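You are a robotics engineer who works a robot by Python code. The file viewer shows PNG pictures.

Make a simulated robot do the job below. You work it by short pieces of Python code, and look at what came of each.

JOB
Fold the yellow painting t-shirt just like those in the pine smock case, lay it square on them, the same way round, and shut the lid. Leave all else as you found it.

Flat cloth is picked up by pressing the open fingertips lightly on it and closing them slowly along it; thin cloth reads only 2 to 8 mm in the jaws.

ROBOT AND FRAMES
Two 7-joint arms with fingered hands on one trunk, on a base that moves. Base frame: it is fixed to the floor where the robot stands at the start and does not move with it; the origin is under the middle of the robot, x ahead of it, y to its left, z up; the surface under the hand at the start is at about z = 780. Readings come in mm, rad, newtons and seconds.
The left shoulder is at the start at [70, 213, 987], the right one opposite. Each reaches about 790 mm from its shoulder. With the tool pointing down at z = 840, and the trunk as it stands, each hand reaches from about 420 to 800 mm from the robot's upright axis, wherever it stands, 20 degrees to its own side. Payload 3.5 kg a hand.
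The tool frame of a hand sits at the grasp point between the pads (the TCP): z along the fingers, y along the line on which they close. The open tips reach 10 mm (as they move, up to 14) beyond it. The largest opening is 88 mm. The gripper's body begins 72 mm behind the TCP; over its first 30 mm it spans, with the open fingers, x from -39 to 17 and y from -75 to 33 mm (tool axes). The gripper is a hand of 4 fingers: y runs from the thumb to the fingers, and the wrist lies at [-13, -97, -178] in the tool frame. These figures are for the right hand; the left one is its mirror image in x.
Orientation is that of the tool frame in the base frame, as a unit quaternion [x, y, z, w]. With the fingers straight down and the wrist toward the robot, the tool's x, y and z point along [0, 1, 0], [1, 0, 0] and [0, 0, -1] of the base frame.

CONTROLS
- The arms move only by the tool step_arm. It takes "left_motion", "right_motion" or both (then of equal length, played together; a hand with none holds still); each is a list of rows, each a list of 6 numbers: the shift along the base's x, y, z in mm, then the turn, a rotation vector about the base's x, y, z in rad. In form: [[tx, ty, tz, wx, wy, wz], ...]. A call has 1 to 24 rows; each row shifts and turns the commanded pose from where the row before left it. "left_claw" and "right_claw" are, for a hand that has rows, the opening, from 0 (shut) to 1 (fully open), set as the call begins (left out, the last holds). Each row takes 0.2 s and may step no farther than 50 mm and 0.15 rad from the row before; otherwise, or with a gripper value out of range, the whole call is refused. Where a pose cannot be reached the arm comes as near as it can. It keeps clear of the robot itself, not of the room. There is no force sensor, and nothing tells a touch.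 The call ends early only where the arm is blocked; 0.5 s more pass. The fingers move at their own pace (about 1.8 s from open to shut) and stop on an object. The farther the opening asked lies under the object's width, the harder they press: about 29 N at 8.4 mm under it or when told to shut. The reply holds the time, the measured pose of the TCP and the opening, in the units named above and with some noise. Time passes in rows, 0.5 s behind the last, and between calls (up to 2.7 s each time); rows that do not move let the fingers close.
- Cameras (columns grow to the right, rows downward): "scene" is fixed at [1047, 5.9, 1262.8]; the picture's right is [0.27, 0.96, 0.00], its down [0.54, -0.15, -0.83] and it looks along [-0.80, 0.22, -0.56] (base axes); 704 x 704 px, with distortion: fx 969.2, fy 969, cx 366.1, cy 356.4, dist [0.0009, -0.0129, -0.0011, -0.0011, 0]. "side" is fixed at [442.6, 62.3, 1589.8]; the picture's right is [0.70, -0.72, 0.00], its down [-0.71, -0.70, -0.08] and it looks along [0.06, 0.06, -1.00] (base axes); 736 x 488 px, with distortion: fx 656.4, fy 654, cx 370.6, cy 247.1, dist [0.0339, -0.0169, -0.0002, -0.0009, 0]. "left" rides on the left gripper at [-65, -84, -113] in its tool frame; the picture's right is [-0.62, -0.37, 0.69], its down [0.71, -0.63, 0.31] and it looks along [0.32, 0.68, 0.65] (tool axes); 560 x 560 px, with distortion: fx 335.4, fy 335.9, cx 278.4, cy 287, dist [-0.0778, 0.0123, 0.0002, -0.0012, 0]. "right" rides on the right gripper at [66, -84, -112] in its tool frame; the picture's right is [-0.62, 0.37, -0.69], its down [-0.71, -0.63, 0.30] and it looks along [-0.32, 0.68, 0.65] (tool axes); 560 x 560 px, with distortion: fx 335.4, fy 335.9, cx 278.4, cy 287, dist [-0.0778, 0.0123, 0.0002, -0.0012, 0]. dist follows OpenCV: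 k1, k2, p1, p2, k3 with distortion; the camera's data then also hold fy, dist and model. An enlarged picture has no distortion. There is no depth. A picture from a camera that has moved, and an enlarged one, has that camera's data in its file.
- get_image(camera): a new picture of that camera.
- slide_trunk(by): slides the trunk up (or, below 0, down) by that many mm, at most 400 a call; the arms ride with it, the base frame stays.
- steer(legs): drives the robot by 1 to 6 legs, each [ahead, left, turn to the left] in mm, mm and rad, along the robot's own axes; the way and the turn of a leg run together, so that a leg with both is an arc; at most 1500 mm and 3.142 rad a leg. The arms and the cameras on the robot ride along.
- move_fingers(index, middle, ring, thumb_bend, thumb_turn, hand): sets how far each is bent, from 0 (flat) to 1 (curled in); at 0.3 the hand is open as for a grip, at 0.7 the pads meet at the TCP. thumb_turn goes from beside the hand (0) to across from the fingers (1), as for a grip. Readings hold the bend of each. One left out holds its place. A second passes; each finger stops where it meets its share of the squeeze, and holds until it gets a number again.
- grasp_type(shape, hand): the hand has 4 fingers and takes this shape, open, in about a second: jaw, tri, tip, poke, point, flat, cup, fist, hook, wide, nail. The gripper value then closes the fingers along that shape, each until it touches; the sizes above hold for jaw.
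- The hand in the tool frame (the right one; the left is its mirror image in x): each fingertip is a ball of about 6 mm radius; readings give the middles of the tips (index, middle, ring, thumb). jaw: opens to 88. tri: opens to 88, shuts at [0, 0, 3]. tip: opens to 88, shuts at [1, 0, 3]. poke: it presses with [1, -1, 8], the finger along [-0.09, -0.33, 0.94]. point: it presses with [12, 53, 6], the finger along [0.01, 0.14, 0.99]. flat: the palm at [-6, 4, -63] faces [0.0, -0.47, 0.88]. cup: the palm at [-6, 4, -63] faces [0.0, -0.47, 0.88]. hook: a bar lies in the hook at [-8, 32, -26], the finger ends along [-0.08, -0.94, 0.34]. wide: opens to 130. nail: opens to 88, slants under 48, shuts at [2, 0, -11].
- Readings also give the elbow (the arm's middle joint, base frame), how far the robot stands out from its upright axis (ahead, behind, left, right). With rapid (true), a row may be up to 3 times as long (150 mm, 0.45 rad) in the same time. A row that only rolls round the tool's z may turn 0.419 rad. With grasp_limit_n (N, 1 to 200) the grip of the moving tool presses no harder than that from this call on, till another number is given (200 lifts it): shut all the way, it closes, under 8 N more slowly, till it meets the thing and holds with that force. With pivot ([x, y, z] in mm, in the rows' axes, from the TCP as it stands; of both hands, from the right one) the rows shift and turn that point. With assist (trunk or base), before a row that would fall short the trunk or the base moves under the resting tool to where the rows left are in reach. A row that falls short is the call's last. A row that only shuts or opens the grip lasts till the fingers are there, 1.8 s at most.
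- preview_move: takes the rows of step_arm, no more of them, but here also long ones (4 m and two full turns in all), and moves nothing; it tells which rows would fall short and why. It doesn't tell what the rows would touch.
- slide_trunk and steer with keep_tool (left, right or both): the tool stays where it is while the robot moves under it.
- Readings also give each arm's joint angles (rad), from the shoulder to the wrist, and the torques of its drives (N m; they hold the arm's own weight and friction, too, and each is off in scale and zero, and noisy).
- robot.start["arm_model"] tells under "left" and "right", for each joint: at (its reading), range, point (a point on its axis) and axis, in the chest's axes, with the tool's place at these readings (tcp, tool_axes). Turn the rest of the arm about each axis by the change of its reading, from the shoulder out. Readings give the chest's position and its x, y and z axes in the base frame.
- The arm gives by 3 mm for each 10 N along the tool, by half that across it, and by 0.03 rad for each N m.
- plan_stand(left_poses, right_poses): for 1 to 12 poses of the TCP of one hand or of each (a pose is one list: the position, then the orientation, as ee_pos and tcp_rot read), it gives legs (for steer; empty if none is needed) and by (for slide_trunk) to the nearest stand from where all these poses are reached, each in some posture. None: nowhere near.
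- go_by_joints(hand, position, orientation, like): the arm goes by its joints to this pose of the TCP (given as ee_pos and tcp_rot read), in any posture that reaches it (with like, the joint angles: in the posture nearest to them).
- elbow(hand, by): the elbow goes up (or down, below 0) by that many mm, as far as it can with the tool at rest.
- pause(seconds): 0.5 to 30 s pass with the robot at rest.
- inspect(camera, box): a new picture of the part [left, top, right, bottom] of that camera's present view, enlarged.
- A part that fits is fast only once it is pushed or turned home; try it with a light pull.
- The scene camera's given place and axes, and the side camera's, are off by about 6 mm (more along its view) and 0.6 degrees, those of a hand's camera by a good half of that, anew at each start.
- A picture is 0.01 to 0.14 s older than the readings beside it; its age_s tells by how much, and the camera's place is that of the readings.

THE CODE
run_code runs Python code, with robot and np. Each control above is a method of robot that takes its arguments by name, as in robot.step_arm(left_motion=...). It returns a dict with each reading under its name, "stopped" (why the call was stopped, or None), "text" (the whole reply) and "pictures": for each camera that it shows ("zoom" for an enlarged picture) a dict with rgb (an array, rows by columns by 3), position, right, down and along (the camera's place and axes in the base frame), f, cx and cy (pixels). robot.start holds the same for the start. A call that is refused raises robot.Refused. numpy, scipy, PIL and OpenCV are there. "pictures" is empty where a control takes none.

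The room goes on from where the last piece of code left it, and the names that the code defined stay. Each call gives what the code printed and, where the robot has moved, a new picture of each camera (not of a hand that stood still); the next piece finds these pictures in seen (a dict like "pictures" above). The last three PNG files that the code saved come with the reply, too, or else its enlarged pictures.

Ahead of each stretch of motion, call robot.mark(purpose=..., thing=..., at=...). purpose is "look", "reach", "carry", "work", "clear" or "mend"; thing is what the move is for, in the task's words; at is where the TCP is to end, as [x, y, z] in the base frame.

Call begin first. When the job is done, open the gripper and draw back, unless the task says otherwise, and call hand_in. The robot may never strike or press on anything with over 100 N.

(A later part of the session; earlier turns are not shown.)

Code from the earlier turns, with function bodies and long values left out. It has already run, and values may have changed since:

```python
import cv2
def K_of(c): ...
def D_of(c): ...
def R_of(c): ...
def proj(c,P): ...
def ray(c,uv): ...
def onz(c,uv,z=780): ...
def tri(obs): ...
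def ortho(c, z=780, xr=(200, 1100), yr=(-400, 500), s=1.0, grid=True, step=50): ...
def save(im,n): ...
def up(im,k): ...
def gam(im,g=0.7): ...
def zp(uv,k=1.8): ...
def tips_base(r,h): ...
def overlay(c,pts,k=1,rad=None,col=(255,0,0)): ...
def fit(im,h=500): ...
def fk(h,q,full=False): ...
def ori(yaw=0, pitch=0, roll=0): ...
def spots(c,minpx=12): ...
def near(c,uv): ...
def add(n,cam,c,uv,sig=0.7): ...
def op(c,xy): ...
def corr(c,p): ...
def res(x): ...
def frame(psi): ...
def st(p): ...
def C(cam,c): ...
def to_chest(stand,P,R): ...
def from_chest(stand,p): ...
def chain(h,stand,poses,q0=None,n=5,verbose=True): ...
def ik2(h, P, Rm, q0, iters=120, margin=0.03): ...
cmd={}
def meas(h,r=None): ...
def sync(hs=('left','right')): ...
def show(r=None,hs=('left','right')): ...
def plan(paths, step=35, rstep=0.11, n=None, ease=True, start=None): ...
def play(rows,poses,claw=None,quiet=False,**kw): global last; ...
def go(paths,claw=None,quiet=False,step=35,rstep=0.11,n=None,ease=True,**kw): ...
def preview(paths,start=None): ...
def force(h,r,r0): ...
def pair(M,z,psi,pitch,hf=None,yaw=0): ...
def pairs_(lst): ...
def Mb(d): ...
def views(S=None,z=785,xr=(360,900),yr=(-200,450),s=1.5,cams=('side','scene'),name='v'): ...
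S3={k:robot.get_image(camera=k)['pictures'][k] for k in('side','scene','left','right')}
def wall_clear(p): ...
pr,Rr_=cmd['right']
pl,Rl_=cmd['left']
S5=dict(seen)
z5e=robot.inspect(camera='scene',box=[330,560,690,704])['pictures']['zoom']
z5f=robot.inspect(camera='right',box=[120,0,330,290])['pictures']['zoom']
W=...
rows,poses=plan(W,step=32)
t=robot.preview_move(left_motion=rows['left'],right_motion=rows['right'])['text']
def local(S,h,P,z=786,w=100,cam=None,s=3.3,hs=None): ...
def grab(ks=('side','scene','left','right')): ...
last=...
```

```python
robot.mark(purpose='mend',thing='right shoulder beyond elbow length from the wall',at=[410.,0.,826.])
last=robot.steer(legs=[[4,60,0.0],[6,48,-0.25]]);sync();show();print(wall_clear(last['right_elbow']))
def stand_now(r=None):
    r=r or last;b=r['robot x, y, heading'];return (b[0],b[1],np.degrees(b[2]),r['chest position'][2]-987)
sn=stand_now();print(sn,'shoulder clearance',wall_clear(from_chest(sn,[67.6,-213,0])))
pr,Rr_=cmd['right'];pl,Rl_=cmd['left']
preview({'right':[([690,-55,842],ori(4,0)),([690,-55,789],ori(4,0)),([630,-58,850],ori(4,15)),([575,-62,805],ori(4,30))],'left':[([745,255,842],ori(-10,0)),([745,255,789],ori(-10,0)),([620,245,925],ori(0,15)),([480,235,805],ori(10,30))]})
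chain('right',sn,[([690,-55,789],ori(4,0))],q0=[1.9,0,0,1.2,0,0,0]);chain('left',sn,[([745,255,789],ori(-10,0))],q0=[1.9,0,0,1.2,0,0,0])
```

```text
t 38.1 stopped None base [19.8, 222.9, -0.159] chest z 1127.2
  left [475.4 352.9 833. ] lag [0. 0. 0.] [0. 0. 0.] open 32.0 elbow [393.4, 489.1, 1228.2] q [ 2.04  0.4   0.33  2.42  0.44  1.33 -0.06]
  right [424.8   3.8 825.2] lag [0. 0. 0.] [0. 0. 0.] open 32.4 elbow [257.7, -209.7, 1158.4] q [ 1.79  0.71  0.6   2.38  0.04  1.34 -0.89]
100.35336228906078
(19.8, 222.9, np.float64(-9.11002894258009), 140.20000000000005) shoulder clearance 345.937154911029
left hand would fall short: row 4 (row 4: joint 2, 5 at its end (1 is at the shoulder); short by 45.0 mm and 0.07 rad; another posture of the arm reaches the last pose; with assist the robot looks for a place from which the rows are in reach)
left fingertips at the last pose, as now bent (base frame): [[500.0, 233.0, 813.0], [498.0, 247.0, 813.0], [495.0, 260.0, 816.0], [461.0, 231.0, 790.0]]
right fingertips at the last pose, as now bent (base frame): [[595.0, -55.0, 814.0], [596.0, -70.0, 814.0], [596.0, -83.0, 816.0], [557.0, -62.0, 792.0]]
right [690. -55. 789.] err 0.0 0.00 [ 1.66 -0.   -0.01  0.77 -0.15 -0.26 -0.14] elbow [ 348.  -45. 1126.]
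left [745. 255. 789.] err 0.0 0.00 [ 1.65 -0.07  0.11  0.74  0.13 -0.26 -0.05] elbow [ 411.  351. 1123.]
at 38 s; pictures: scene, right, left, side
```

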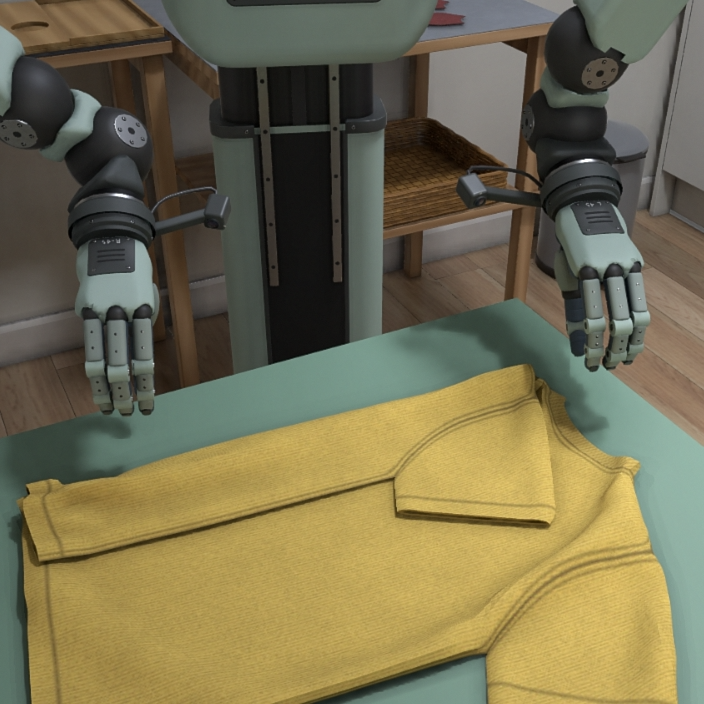

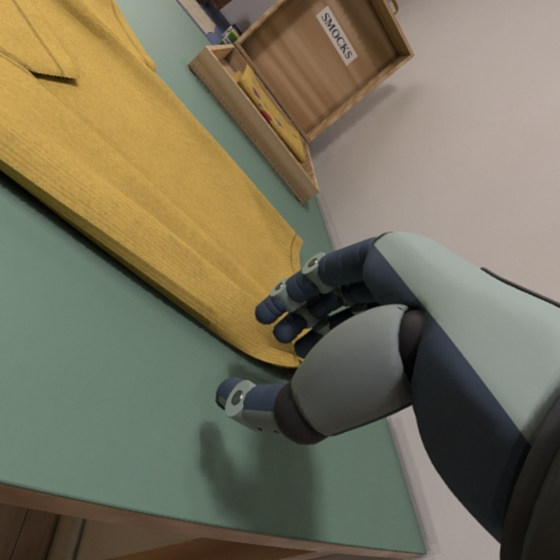

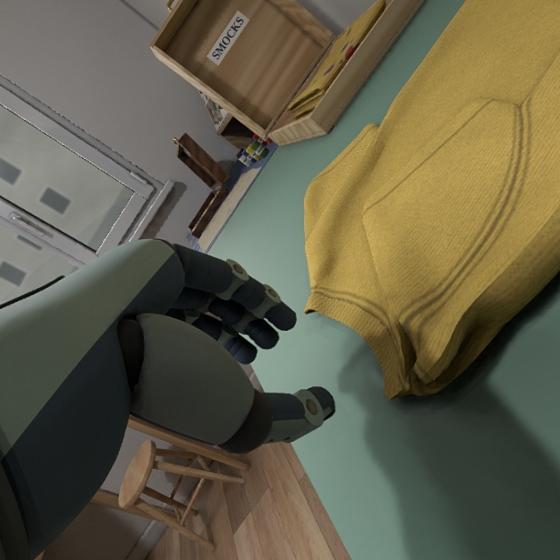

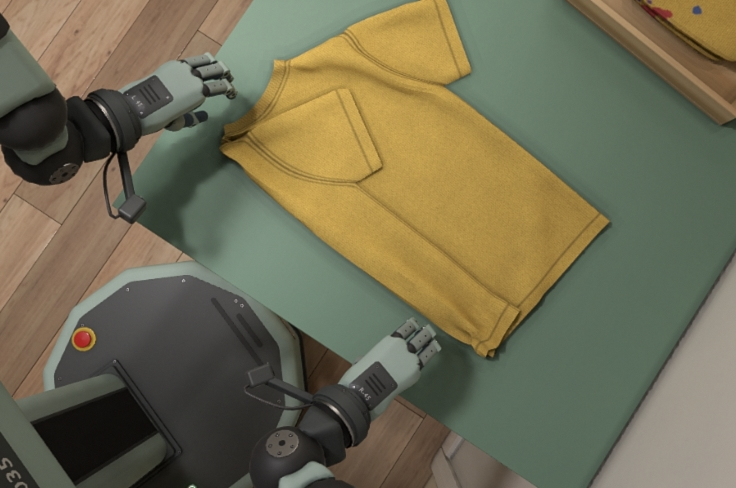

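```python
for yw,pt in[(-5,25),(-12,25),(-12,35)]:
    preview({'right':[([690,-55,842],ori(4,0)),([700,-55,789],ori(4,0)),([650,-58,830],ori(4,15)),([600,-62,805],ori(4,35))],'left':[([738,238,842],ori(4,0)),([738,238,789],ori(4,0)),([630,232,880],ori(0,15)),([515,222,805],ori(yw,pt))]})
robot.mark(purpose='reach',thing='yellow t-shirt, far hem corner and far sleeve',at=[700.,-55.,792.])
W={'right':[(pr+[45,-4,16],ori(-7,18)),([600,-32,862],ori(0,7)),([700,-55,830],ori(4,0))],'left':[(pl+[45,-8,16],ori(-7,18)),([635,292,864],ori(0,7)),([738,238,830],ori(4,0))]}
rows,poses=plan(W,step=32)
t=robot.preview_move(left_motion=rows['left'],right_motion=rows['right'])['text'];print(t)
if t.startswith('every'):
    play(rows,poses,claw={'right':0.36,'left':0.36});print(wall_clear(last['right_elbow']))
    S6=grab()
    save(np.hstack([local(S6,'left',cmd['left'][0],z=784),local(S6,'right',cmd['right'][0],z=790)]),'o.png')
```

```text
every row is in reach
left fingertips at the last pose, as now bent (base frame): [[535.0, 214.0, 811.0], [536.0, 228.0, 811.0], [537.0, 242.0, 814.0], [495.0, 223.0, 792.0]]
right fingertips at the last pose, as now bent (base frame): [[619.0, -55.0, 815.0], [620.0, -70.0, 815.0], [620.0, -83.0, 818.0], [583.0, -62.0, 791.0]]
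every row is in reach
left fingertips at the last pose, as now bent (base frame): [[534.0, 212.0, 811.0], [537.0, 226.0, 811.0], [540.0, 239.0, 814.0], [495.0, 225.0, 792.0]]
right fingertips at the last pose, as now bent (base frame): [[619.0, -55.0, 815.0], [620.0, -70.0, 815.0], [620.0, -83.0, 818.0], [583.0, -62.0, 791.0]]
every row is in reach
left fingertips at the last pose, as now bent (base frame): [[533.0, 212.0, 814.0], [536.0, 226.0, 814.0], [538.0, 240.0, 817.0], [498.0, 225.0, 789.0]]
right fingertips at the last pose, as now bent (base frame): [[619.0, -55.0, 815.0], [620.0, -70.0, 815.0], [620.0, -83.0, 818.0], [583.0, -62.0, 791.0]]
every row is in reach
left fingertips at the last pose, as now bent (base frame): [[760.0, 234.0, 826.0], [759.0, 248.0, 826.0], [759.0, 262.0, 829.0], [714.0, 235.0, 826.0]]
right fingertips at the last pose, as now bent (base frame): [[722.0, -47.0, 827.0], [723.0, -62.0, 827.0], [724.0, -75.0, 830.0], [678.0, -55.0, 828.0]]
t 42.0 stopped None base [19.8, 223.0, -0.159] chest z 1128.3
  right [700.4 -50.9 829. ] lag [ 0.4  4.1 -1. ] [ 0.002 -0.004 -0.003] open 32.4 elbow [333.8, -89.3, 1083.9] q [ 1.41  0.26  1.75  0.57  0.84  0.19 -1.65]
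  left [736.2 237.1 829.5] lag [-1.8 -0.9 -0.5] [ 0.001  0.001 -0.   ] open 32.0 elbow [406.4, 345.6, 1149.3] q [ 1.72 -0.06  0.53  0.78  0.64 -0.17 -0.18]
204.19102808618186
at 42 s; pictures: scene, right, left, side, o.png
```

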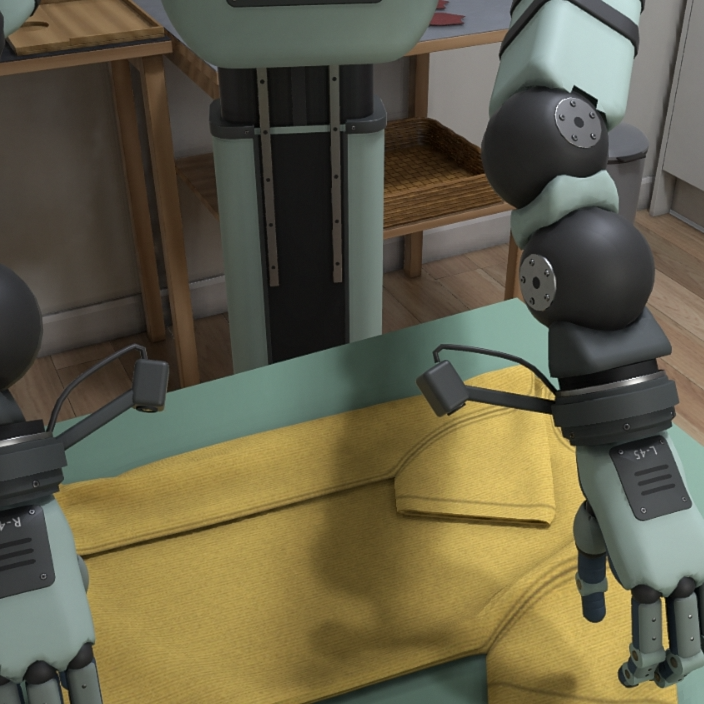

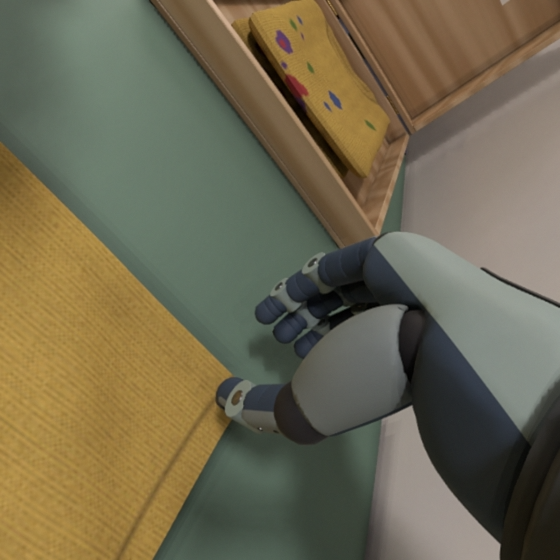

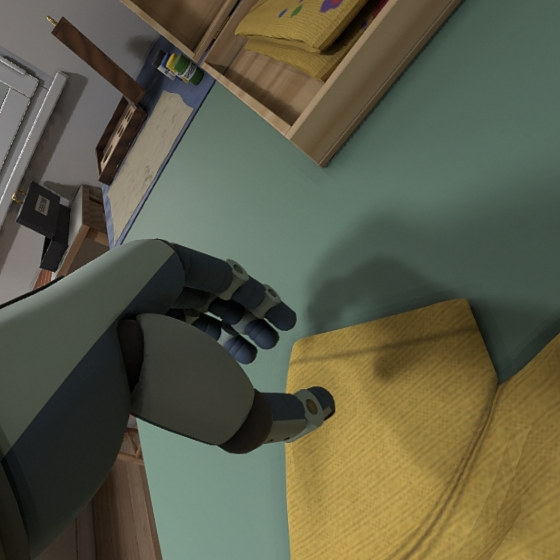

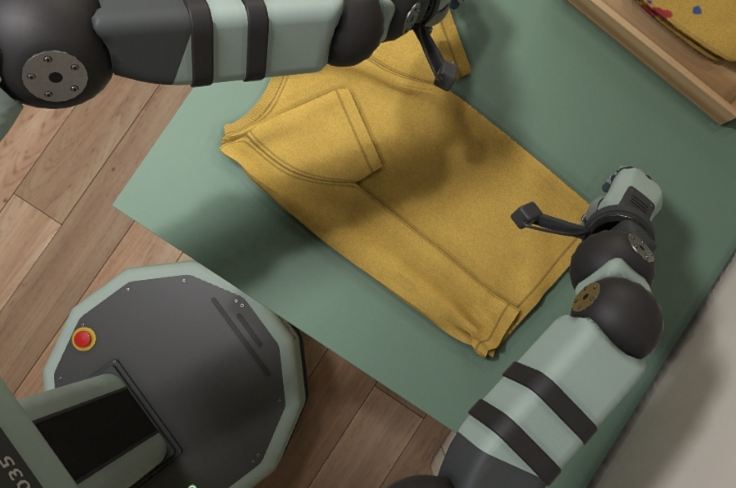

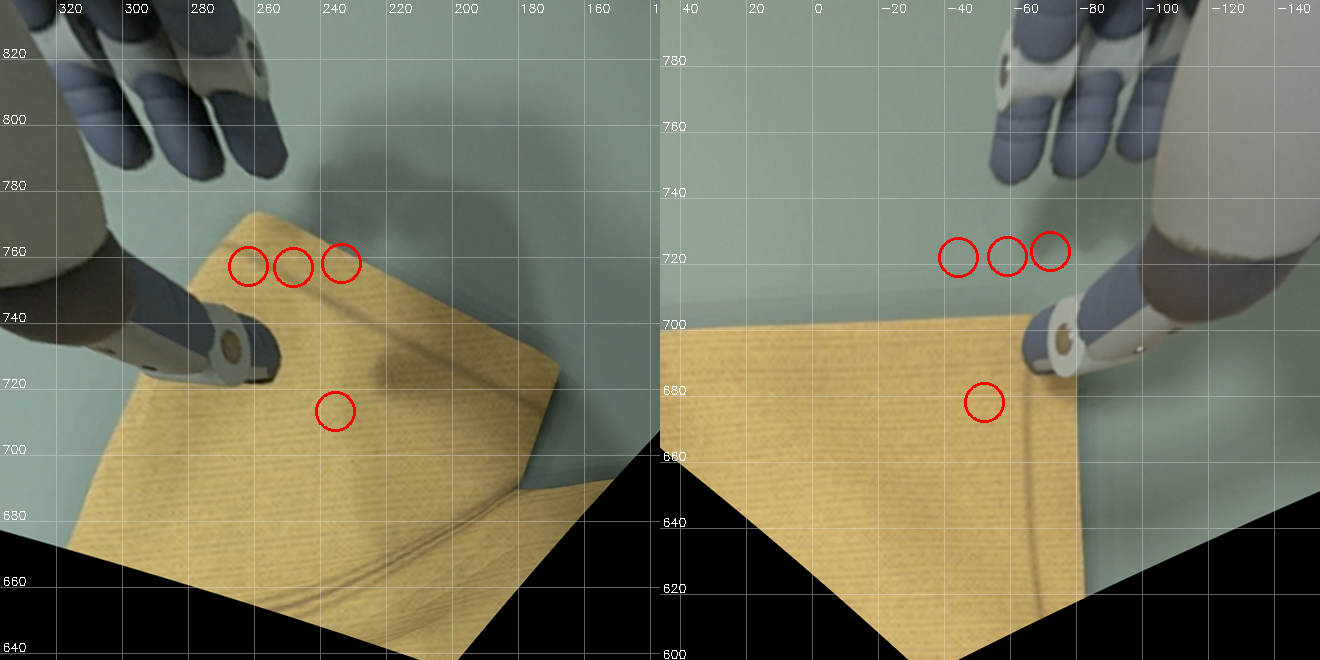

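```python
sync()
GR=np.array([704.,-57.]);GL=np.array([738.,238.])
go({'right':[(np.r_[GR,803],ori(4)),(np.r_[GR,790.5],ori(4))],'left':[(np.r_[GL,803],ori(4)),(np.r_[GL,790.5],ori(4))]},step=10)
for h in('left','right'):print(h,last[h+'_fingertips'],tips_base(last,h).round(1).tolist())
S7=grab()
save(np.hstack([gam(S7['left']['rgb']),gam(S7['right']['rgb'])]),'o.png')
```

```text
t 43.6 stopped None base [19.8, 223.0, -0.159] chest z 1126.8
  right [704.  -58.7 791.7] lag [ 0.  -1.7  1.2] [0.003 0.006 0.005] open 32.4 elbow [341.6, -45.5, 1074.6] q [ 1.42  0.1   1.26  0.29  0.66 -0.2  -1.4 ]
  left [740.6 237.9 790.6] lag [ 2.6 -0.1  0.1] [ 0.003 -0.003 -0.002] open 32.1 elbow [403.6, 337.4, 1108.5] q [ 1.59 -0.1   0.48  0.6   0.59 -0.2  -0.18]
left [[-5.0, 21.7, 2.3], [9.5, 21.6, 3.3], [23.0, 22.8, 0.7], [0.0, -23.0, 1.3]] [[762.6, 234.4, 788.3], [761.5, 248.9, 787.4], [761.8, 262.4, 790.0], [717.7, 236.3, 789.2]]
right [[5.1, 21.9, 2.9], [-9.9, 21.1, 3.2], [-22.9, 21.8, -0.3], [0.0, -22.4, 2.7]] [[725.4, -52.0, 788.7], [725.8, -67.0, 788.4], [727.5, -79.9, 791.8], [681.6, -60.4, 789.1]]
at 44 s; pictures: scene, right, left, side, o.png
```

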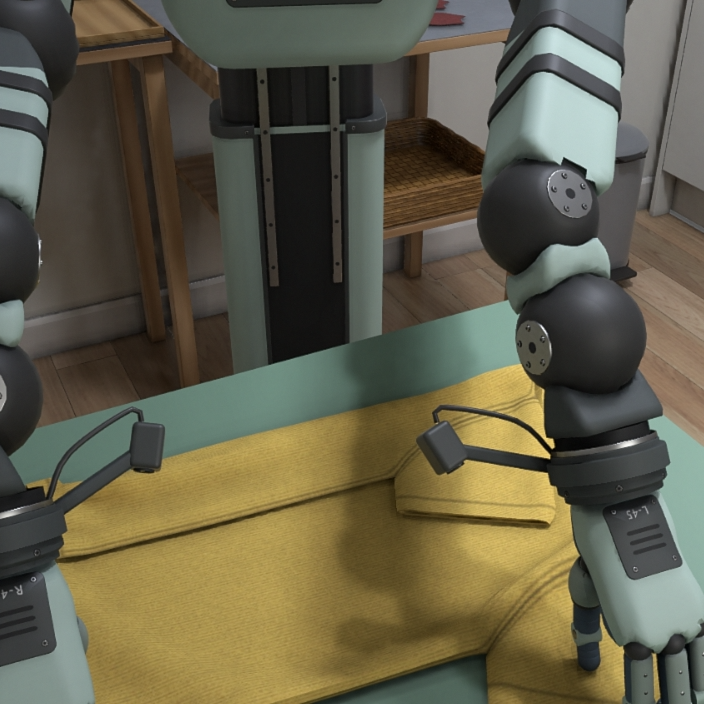

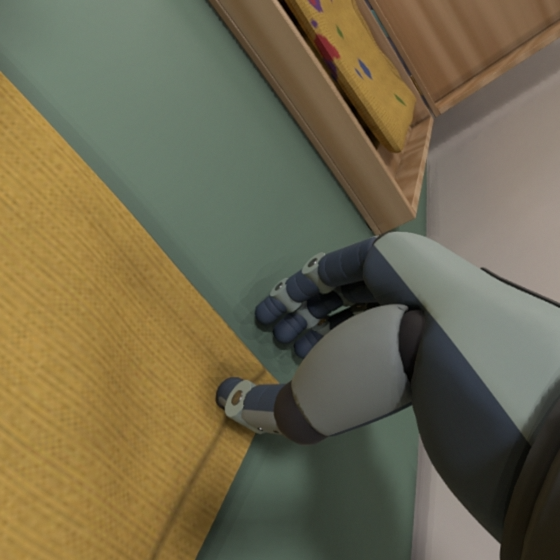

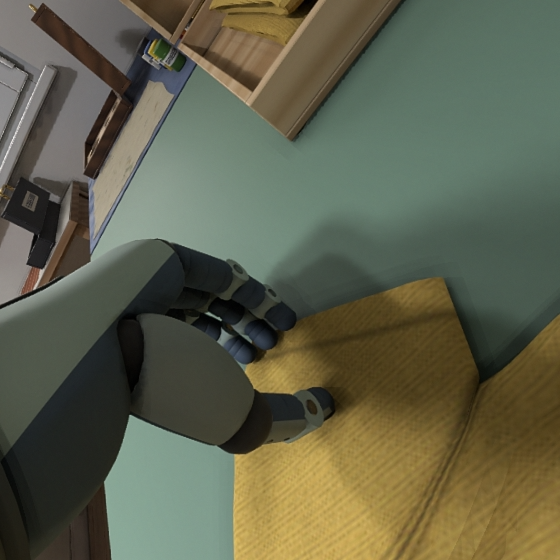

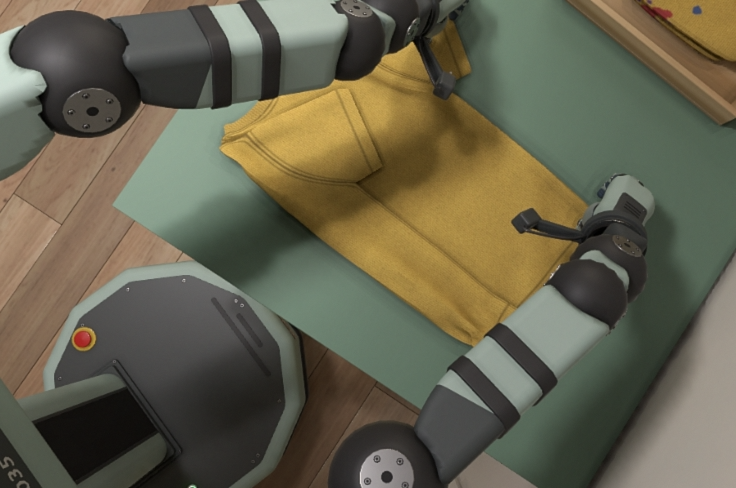

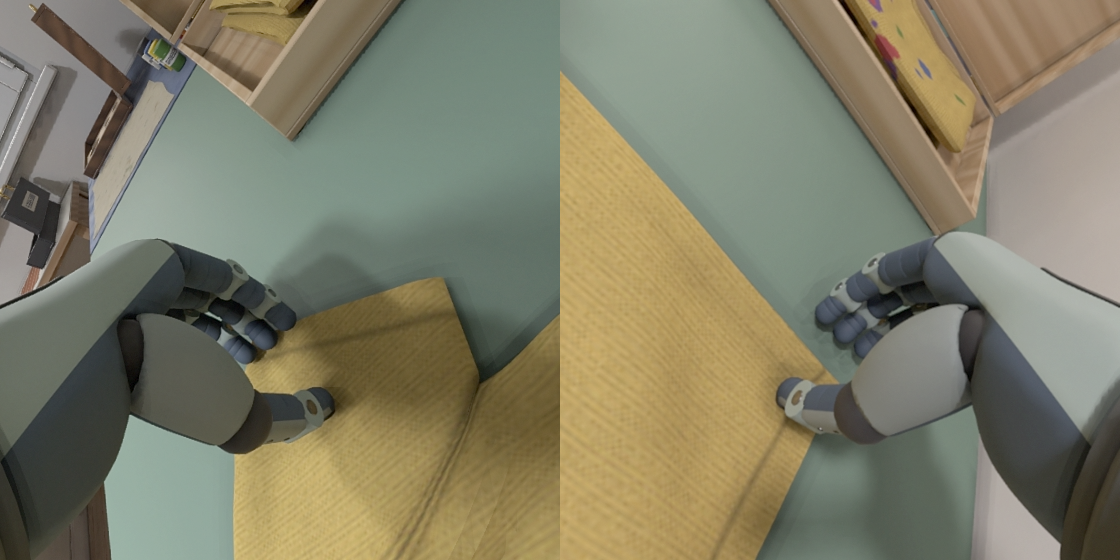

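```python
GR=np.array([702.5,-57.])
go({'right':[(np.r_[GR,788.5],ori(4))],'left':[(np.r_[GL,789.8],ori(4))]},n=1,claw=0.2)
for h in('left','right'):print(h,tips_base(last,h).round(1).tolist())
if not last['stopped']:
    go({'right':[(np.r_[GR,788.2],ori(4))],'left':[(np.r_[GL,789.5],ori(4))]},n=3,claw=0.0)
    for h in('left','right'):print(h,tips_base(last,h).round(1).tolist())
za=robot.inspect(camera='left',box=[200,260,380,440])['pictures']['zoom'];zb=robot.inspect(camera='right',box=[180,260,360,440])['pictures']['zoom']
save(np.hstack([gam(za['rgb']),gam(zb['rgb'])]),'g1.png')
S8=grab();views(S8,cams=('side',))
```

```text
t 44.3 stopped None base [19.8, 223.0, -0.159] chest z 1126.8
  right [701.5 -59.2 790.4] lag [-1.  -2.2  1.9] [0.001 0.007 0.007] open 22.0 elbow [341.4, -49.7, 1074.9] q [ 1.42  0.13  1.3   0.34  0.67 -0.17 -1.42]
  left [740.1 238.  790.6] lag [2.1 0.  0.8] [ 0.003  0.    -0.002] open 23.9 elbow [403.2, 332.3, 1107.5] q [ 1.58 -0.11  0.48  0.6   0.59 -0.2  -0.19]
left [[755.9, 234.4, 787.3], [757.7, 248.5, 786.4], [753.8, 262.2, 790.3], [721.4, 236.1, 788.1]]
right [[717.4, -52.3, 786.8], [717.3, -67.0, 787.6], [718.2, -80.7, 790.5], [683.5, -60.2, 788.7]]
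t 45.5 stopped None base [19.8, 223.0, -0.159] chest z 1127.1
  right [703.1 -58.6 792.8] lag [ 0.6 -1.6  4.6] [0.003 0.006 0.008] open 0.1 elbow [342.4, -54.7, 1075.6] q [ 1.44  0.14  1.21  0.38  0.64 -0.2  -1.33]
  left [740.9 238.2 790.1] lag [2.9 0.2 0.6] [ 0.003  0.    -0.   ] open 5.8 elbow [405.2, 334.1, 1105.6] q [ 1.58 -0.11  0.48  0.59  0.59 -0.2  -0.19]
left [[750.4, 233.0, 787.3], [747.4, 247.7, 787.7], [743.1, 261.0, 790.1], [739.5, 237.4, 791.3]]
right [[706.6, -52.0, 788.2], [705.5, -68.1, 787.7], [704.4, -81.9, 792.1], [695.3, -59.4, 789.4]]
at 46 s; pictures: scene, right, left, side, g1.png, v_side.png
```

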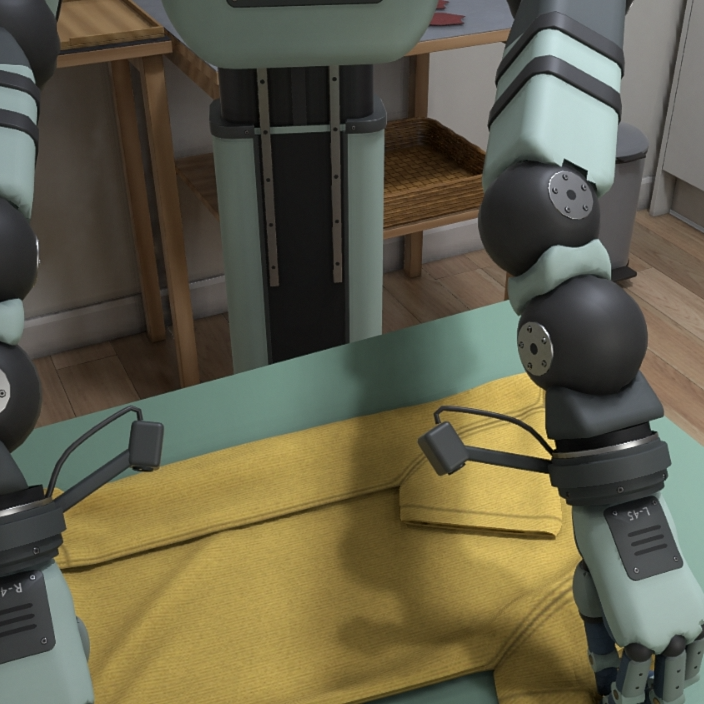

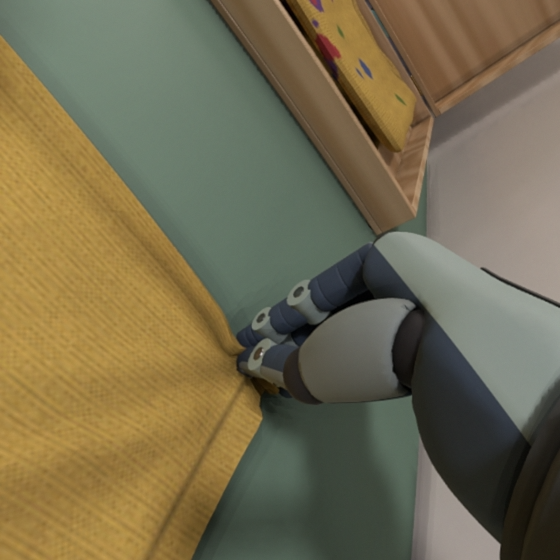

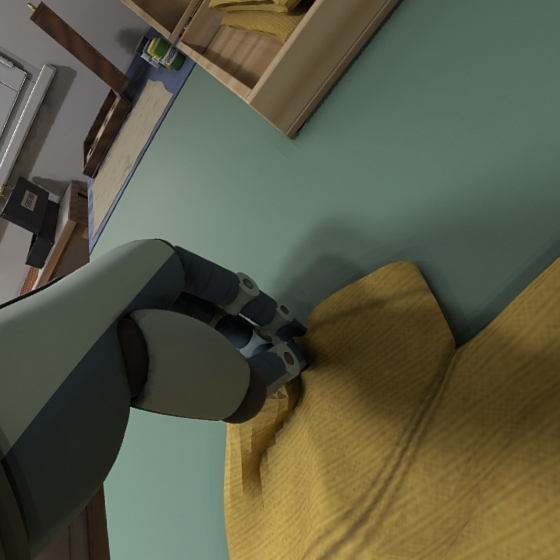

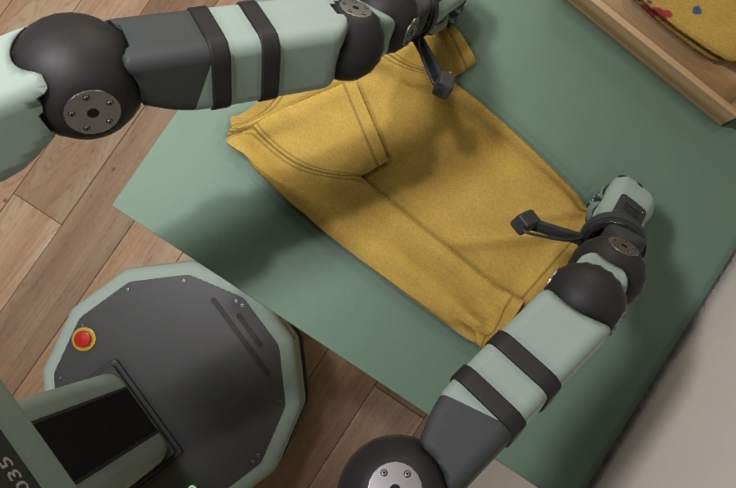

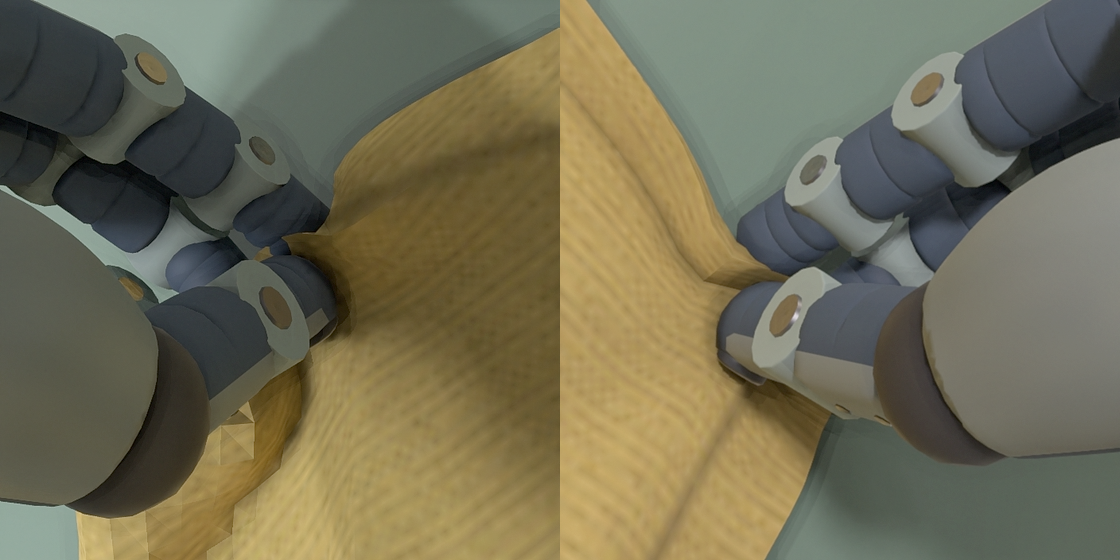

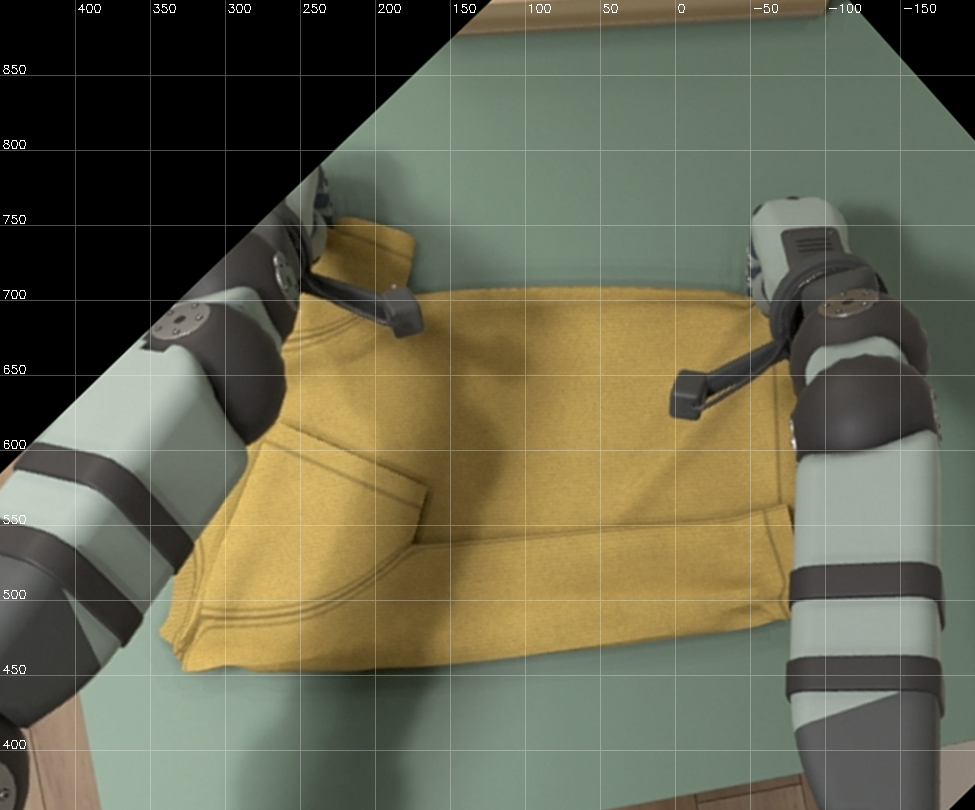

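```python
sync()
ER=np.array([611.,-65.]);EL=np.array([514.,220.])
SR=cmd['right'][0][:2].copy();SL=cmd['left'][0][:2].copy()
def arc(S,E,h,th,z0=791,z1=806):
    f=(1-np.cos(np.radians(th)))/2; f=0.8*f+0.2*th/180
    return np.r_[S+(E-S)*f,z0+(z1-z0)*th/180+h*np.sin(np.radians(th))]
def W2(ths): return {'right':[(arc(SR,ER,38,t),ori(4,35*t/180)) for t in ths],'left':[(arc(SL,EL,88,t),ori(4-9*t/180,30*t/180)) for t in ths]}
preview(W2([20,45,70,90,120,150,170,180]))
robot.mark(purpose='work',thing='yellow t-shirt: fold the second side in',at=[float(ER[0]),float(ER[1]),806.])
go(W2([15,30,50]),step=16)
```

```text
every row is in reach
left fingertips at the last pose, as now bent (base frame): [[521.0, 213.0, 806.0], [519.0, 230.0, 806.0], [515.0, 243.0, 805.0], [511.0, 219.0, 805.0]]
right fingertips at the last pose, as now bent (base frame): [[614.0, -60.0, 801.0], [614.0, -75.0, 800.0], [611.0, -89.0, 801.0], [609.0, -68.0, 798.0]]
t 49.4 stopped None base [19.8, 223.0, -0.159] chest z 1128.3
  right [684.6 -60.3 821.2] lag [-0.2 -0.4 -3.1] [ 0.003 -0.    -0.007] open 0.1 elbow [300.5, -159.9, 1094.9] q [ 1.45  0.52  1.38  1.09  0.52  0.24 -1.31]
  left [694.2 231.6 862. ] lag [-1.7 -3.  -0.6] [-0.001  0.005  0.004] open 0.6 elbow [401.1, 373.7, 1212.8] q [ 1.94  0.03  0.59  1.3   0.66  0.2  -0.02]
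at 49 s; pictures: scene, right, left, side
```

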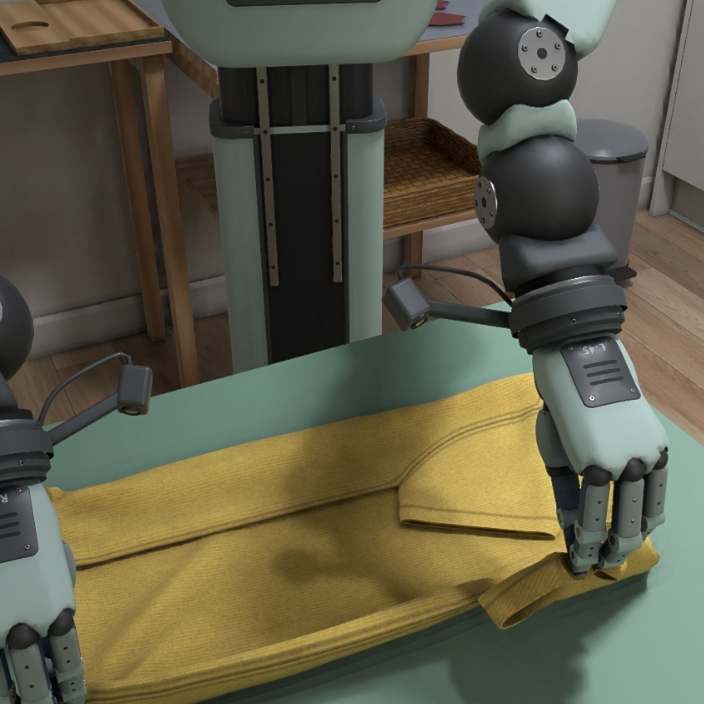

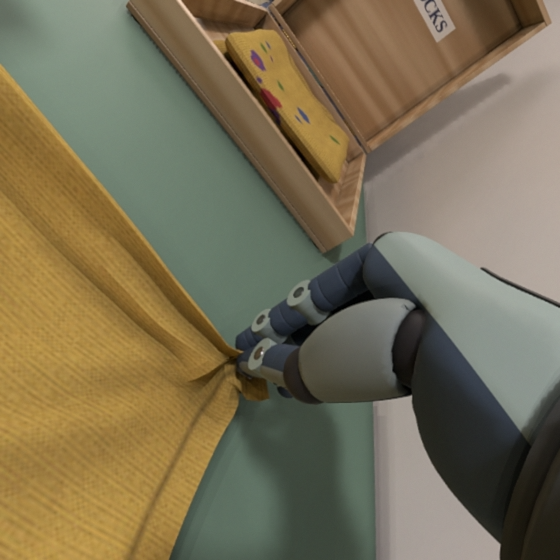

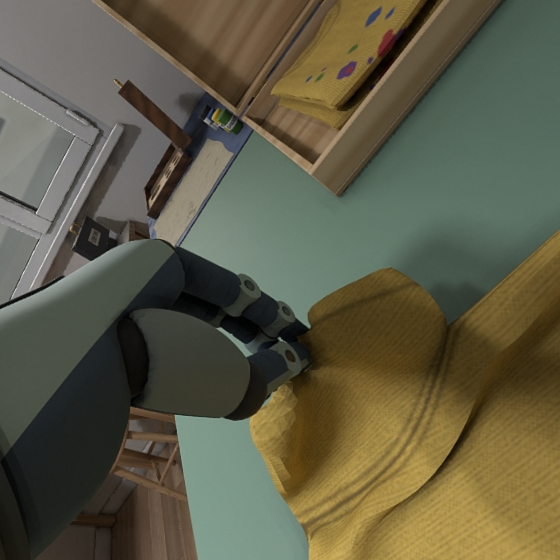

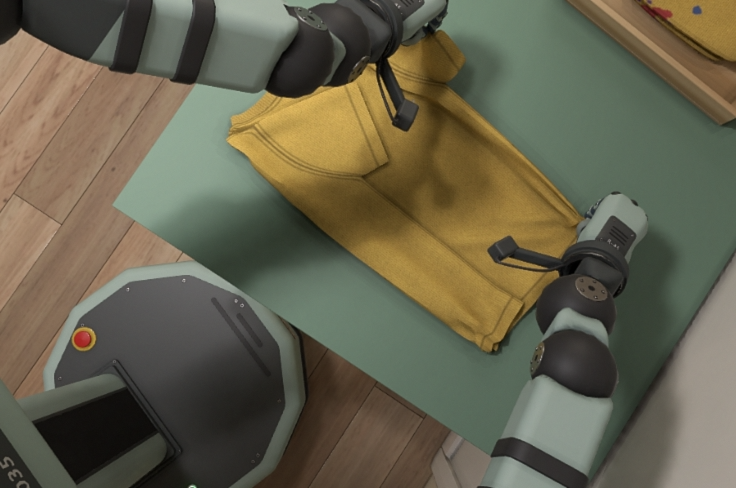

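```python
go(W2([70,90,110,130,150]),step=16)
print(wall_clear(last['right_elbow']))
S9=grab();views(S9,cams=('side','scene'),z=788)
```

```text
t 52.7 stopped None base [19.8, 223.0, -0.159] chest z 1128.6
  right [619.2 -65.4 818.6] lag [ 0.2 -1.  -3.9] [ 0.003 -0.003 -0.003] open 0.1 elbow [224.0, -228.4, 1066.6] q [ 1.3   0.86  1.28  1.62 -0.14  0.55 -1.56]
  left [531.2 219.8 845.3] lag [-2.5 -1.8 -2.2] [-0.004  0.003  0.002] open 0.5 elbow [381.8, 308.7, 1209.7] q [ 1.94 -0.19  0.65  2.02  1.32  0.88  0.93]
88.36325079039659
at 53 s; pictures: scene, right, left, side, v_side.png, v_scene.png
```

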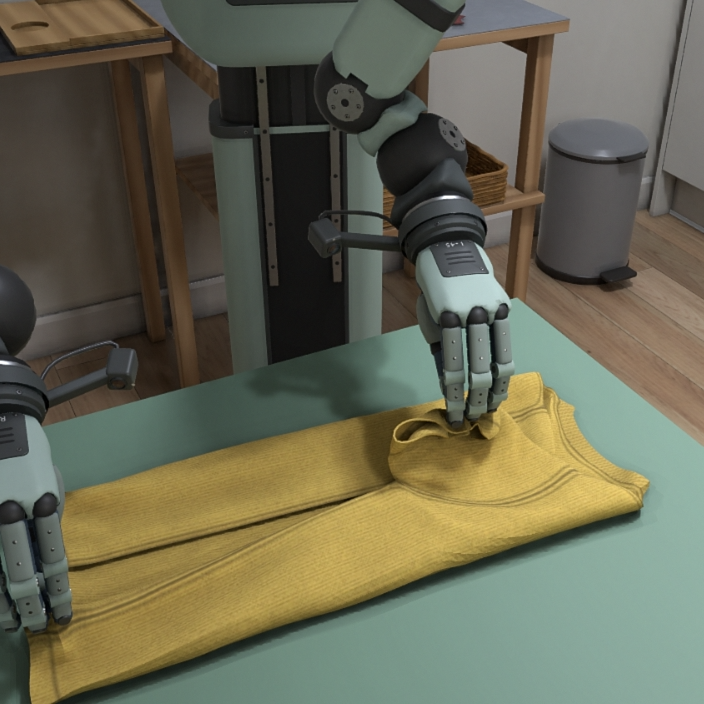

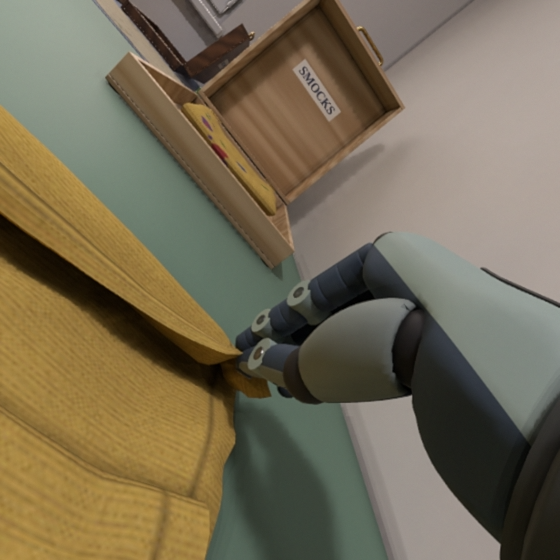

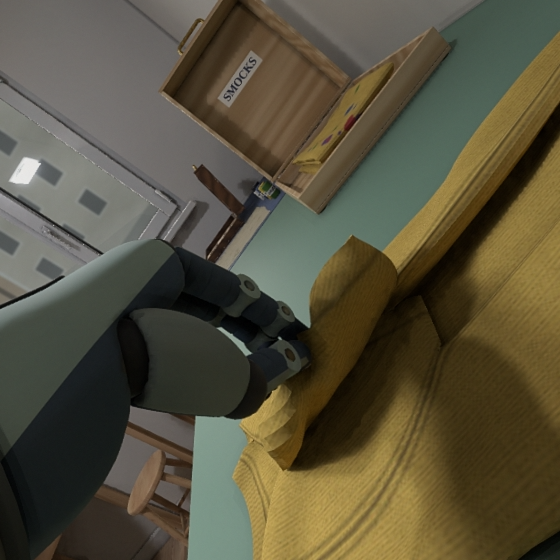

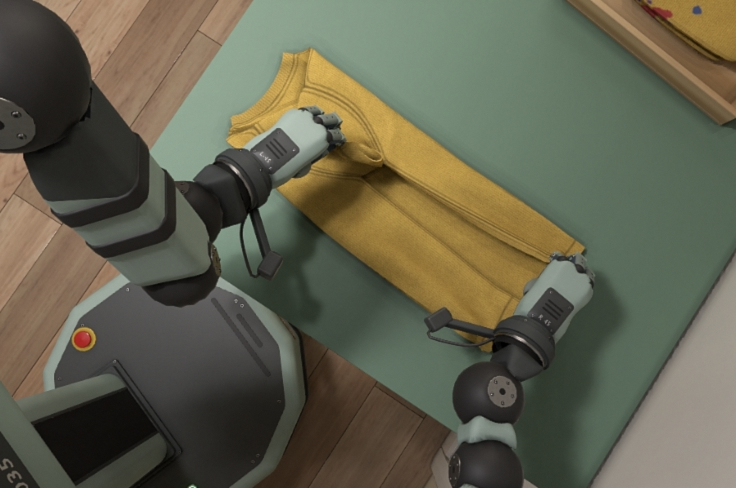

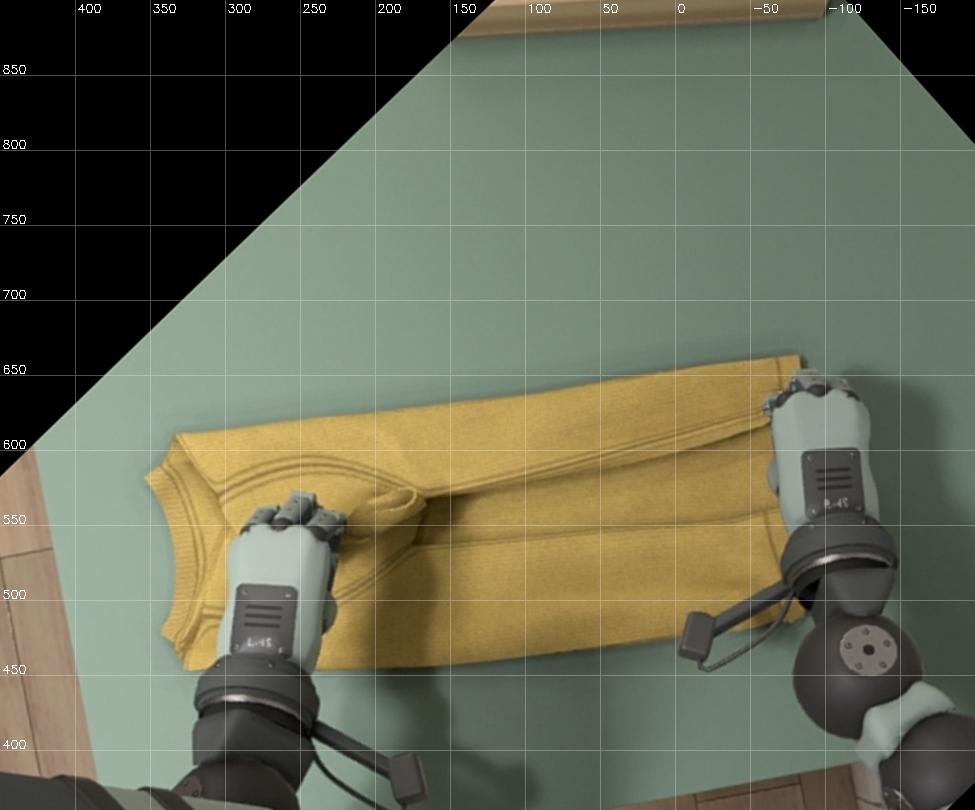

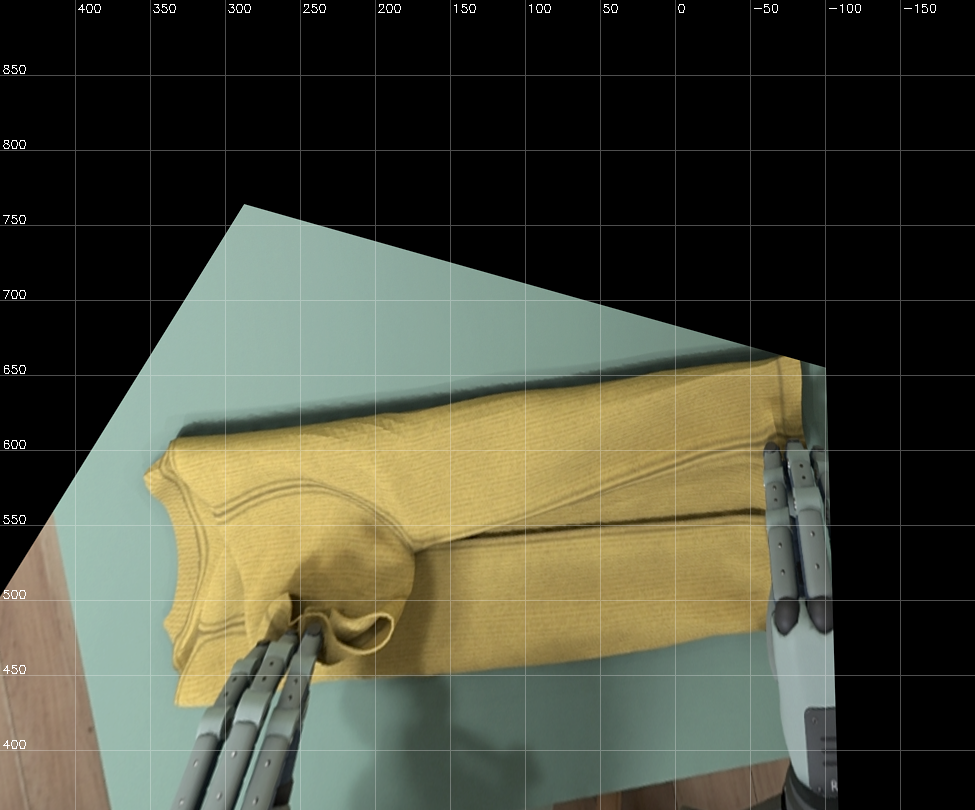

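```python
sync()
W={'right':[([620,-65,817],ori(4,29))],'left':[([570,230,848],ori(-2,22))]}
preview(W)
go(W,step=12)
S10=grab();views(S10,cams=('side',),z=788)
```

```text
every row is in reach
left fingertips at the last pose, as now bent (base frame): [[580.0, 225.0, 849.0], [577.0, 238.0, 848.0], [572.0, 254.0, 849.0], [571.0, 228.0, 849.0]]
right fingertips at the last pose, as now bent (base frame): [[621.0, -60.0, 815.0], [622.0, -74.0, 815.0], [620.0, -88.0, 816.0], [617.0, -66.0, 813.0]]
t 54.5 stopped None base [19.8, 223.0, -0.159] chest z 1127.0
  right [618.7 -65.7 817. ] lag [-1.3 -0.7  0. ] [-0.003 -0.002 -0.006] open 0.1 elbow [228.8, -231.6, 1063.3] q [ 1.3   0.86  1.27  1.62 -0.13  0.55 -1.56]
  left [571.9 232.3 850.8] lag [1.9 2.3 2.8] [ 0.001 -0.005 -0.009] open 0.5 elbow [394.2, 349.5, 1229.2] q [ 2.   -0.05  0.62  1.93  1.03  0.82  0.56]
at 55 s; pictures: scene, left, side, v_side.png
```

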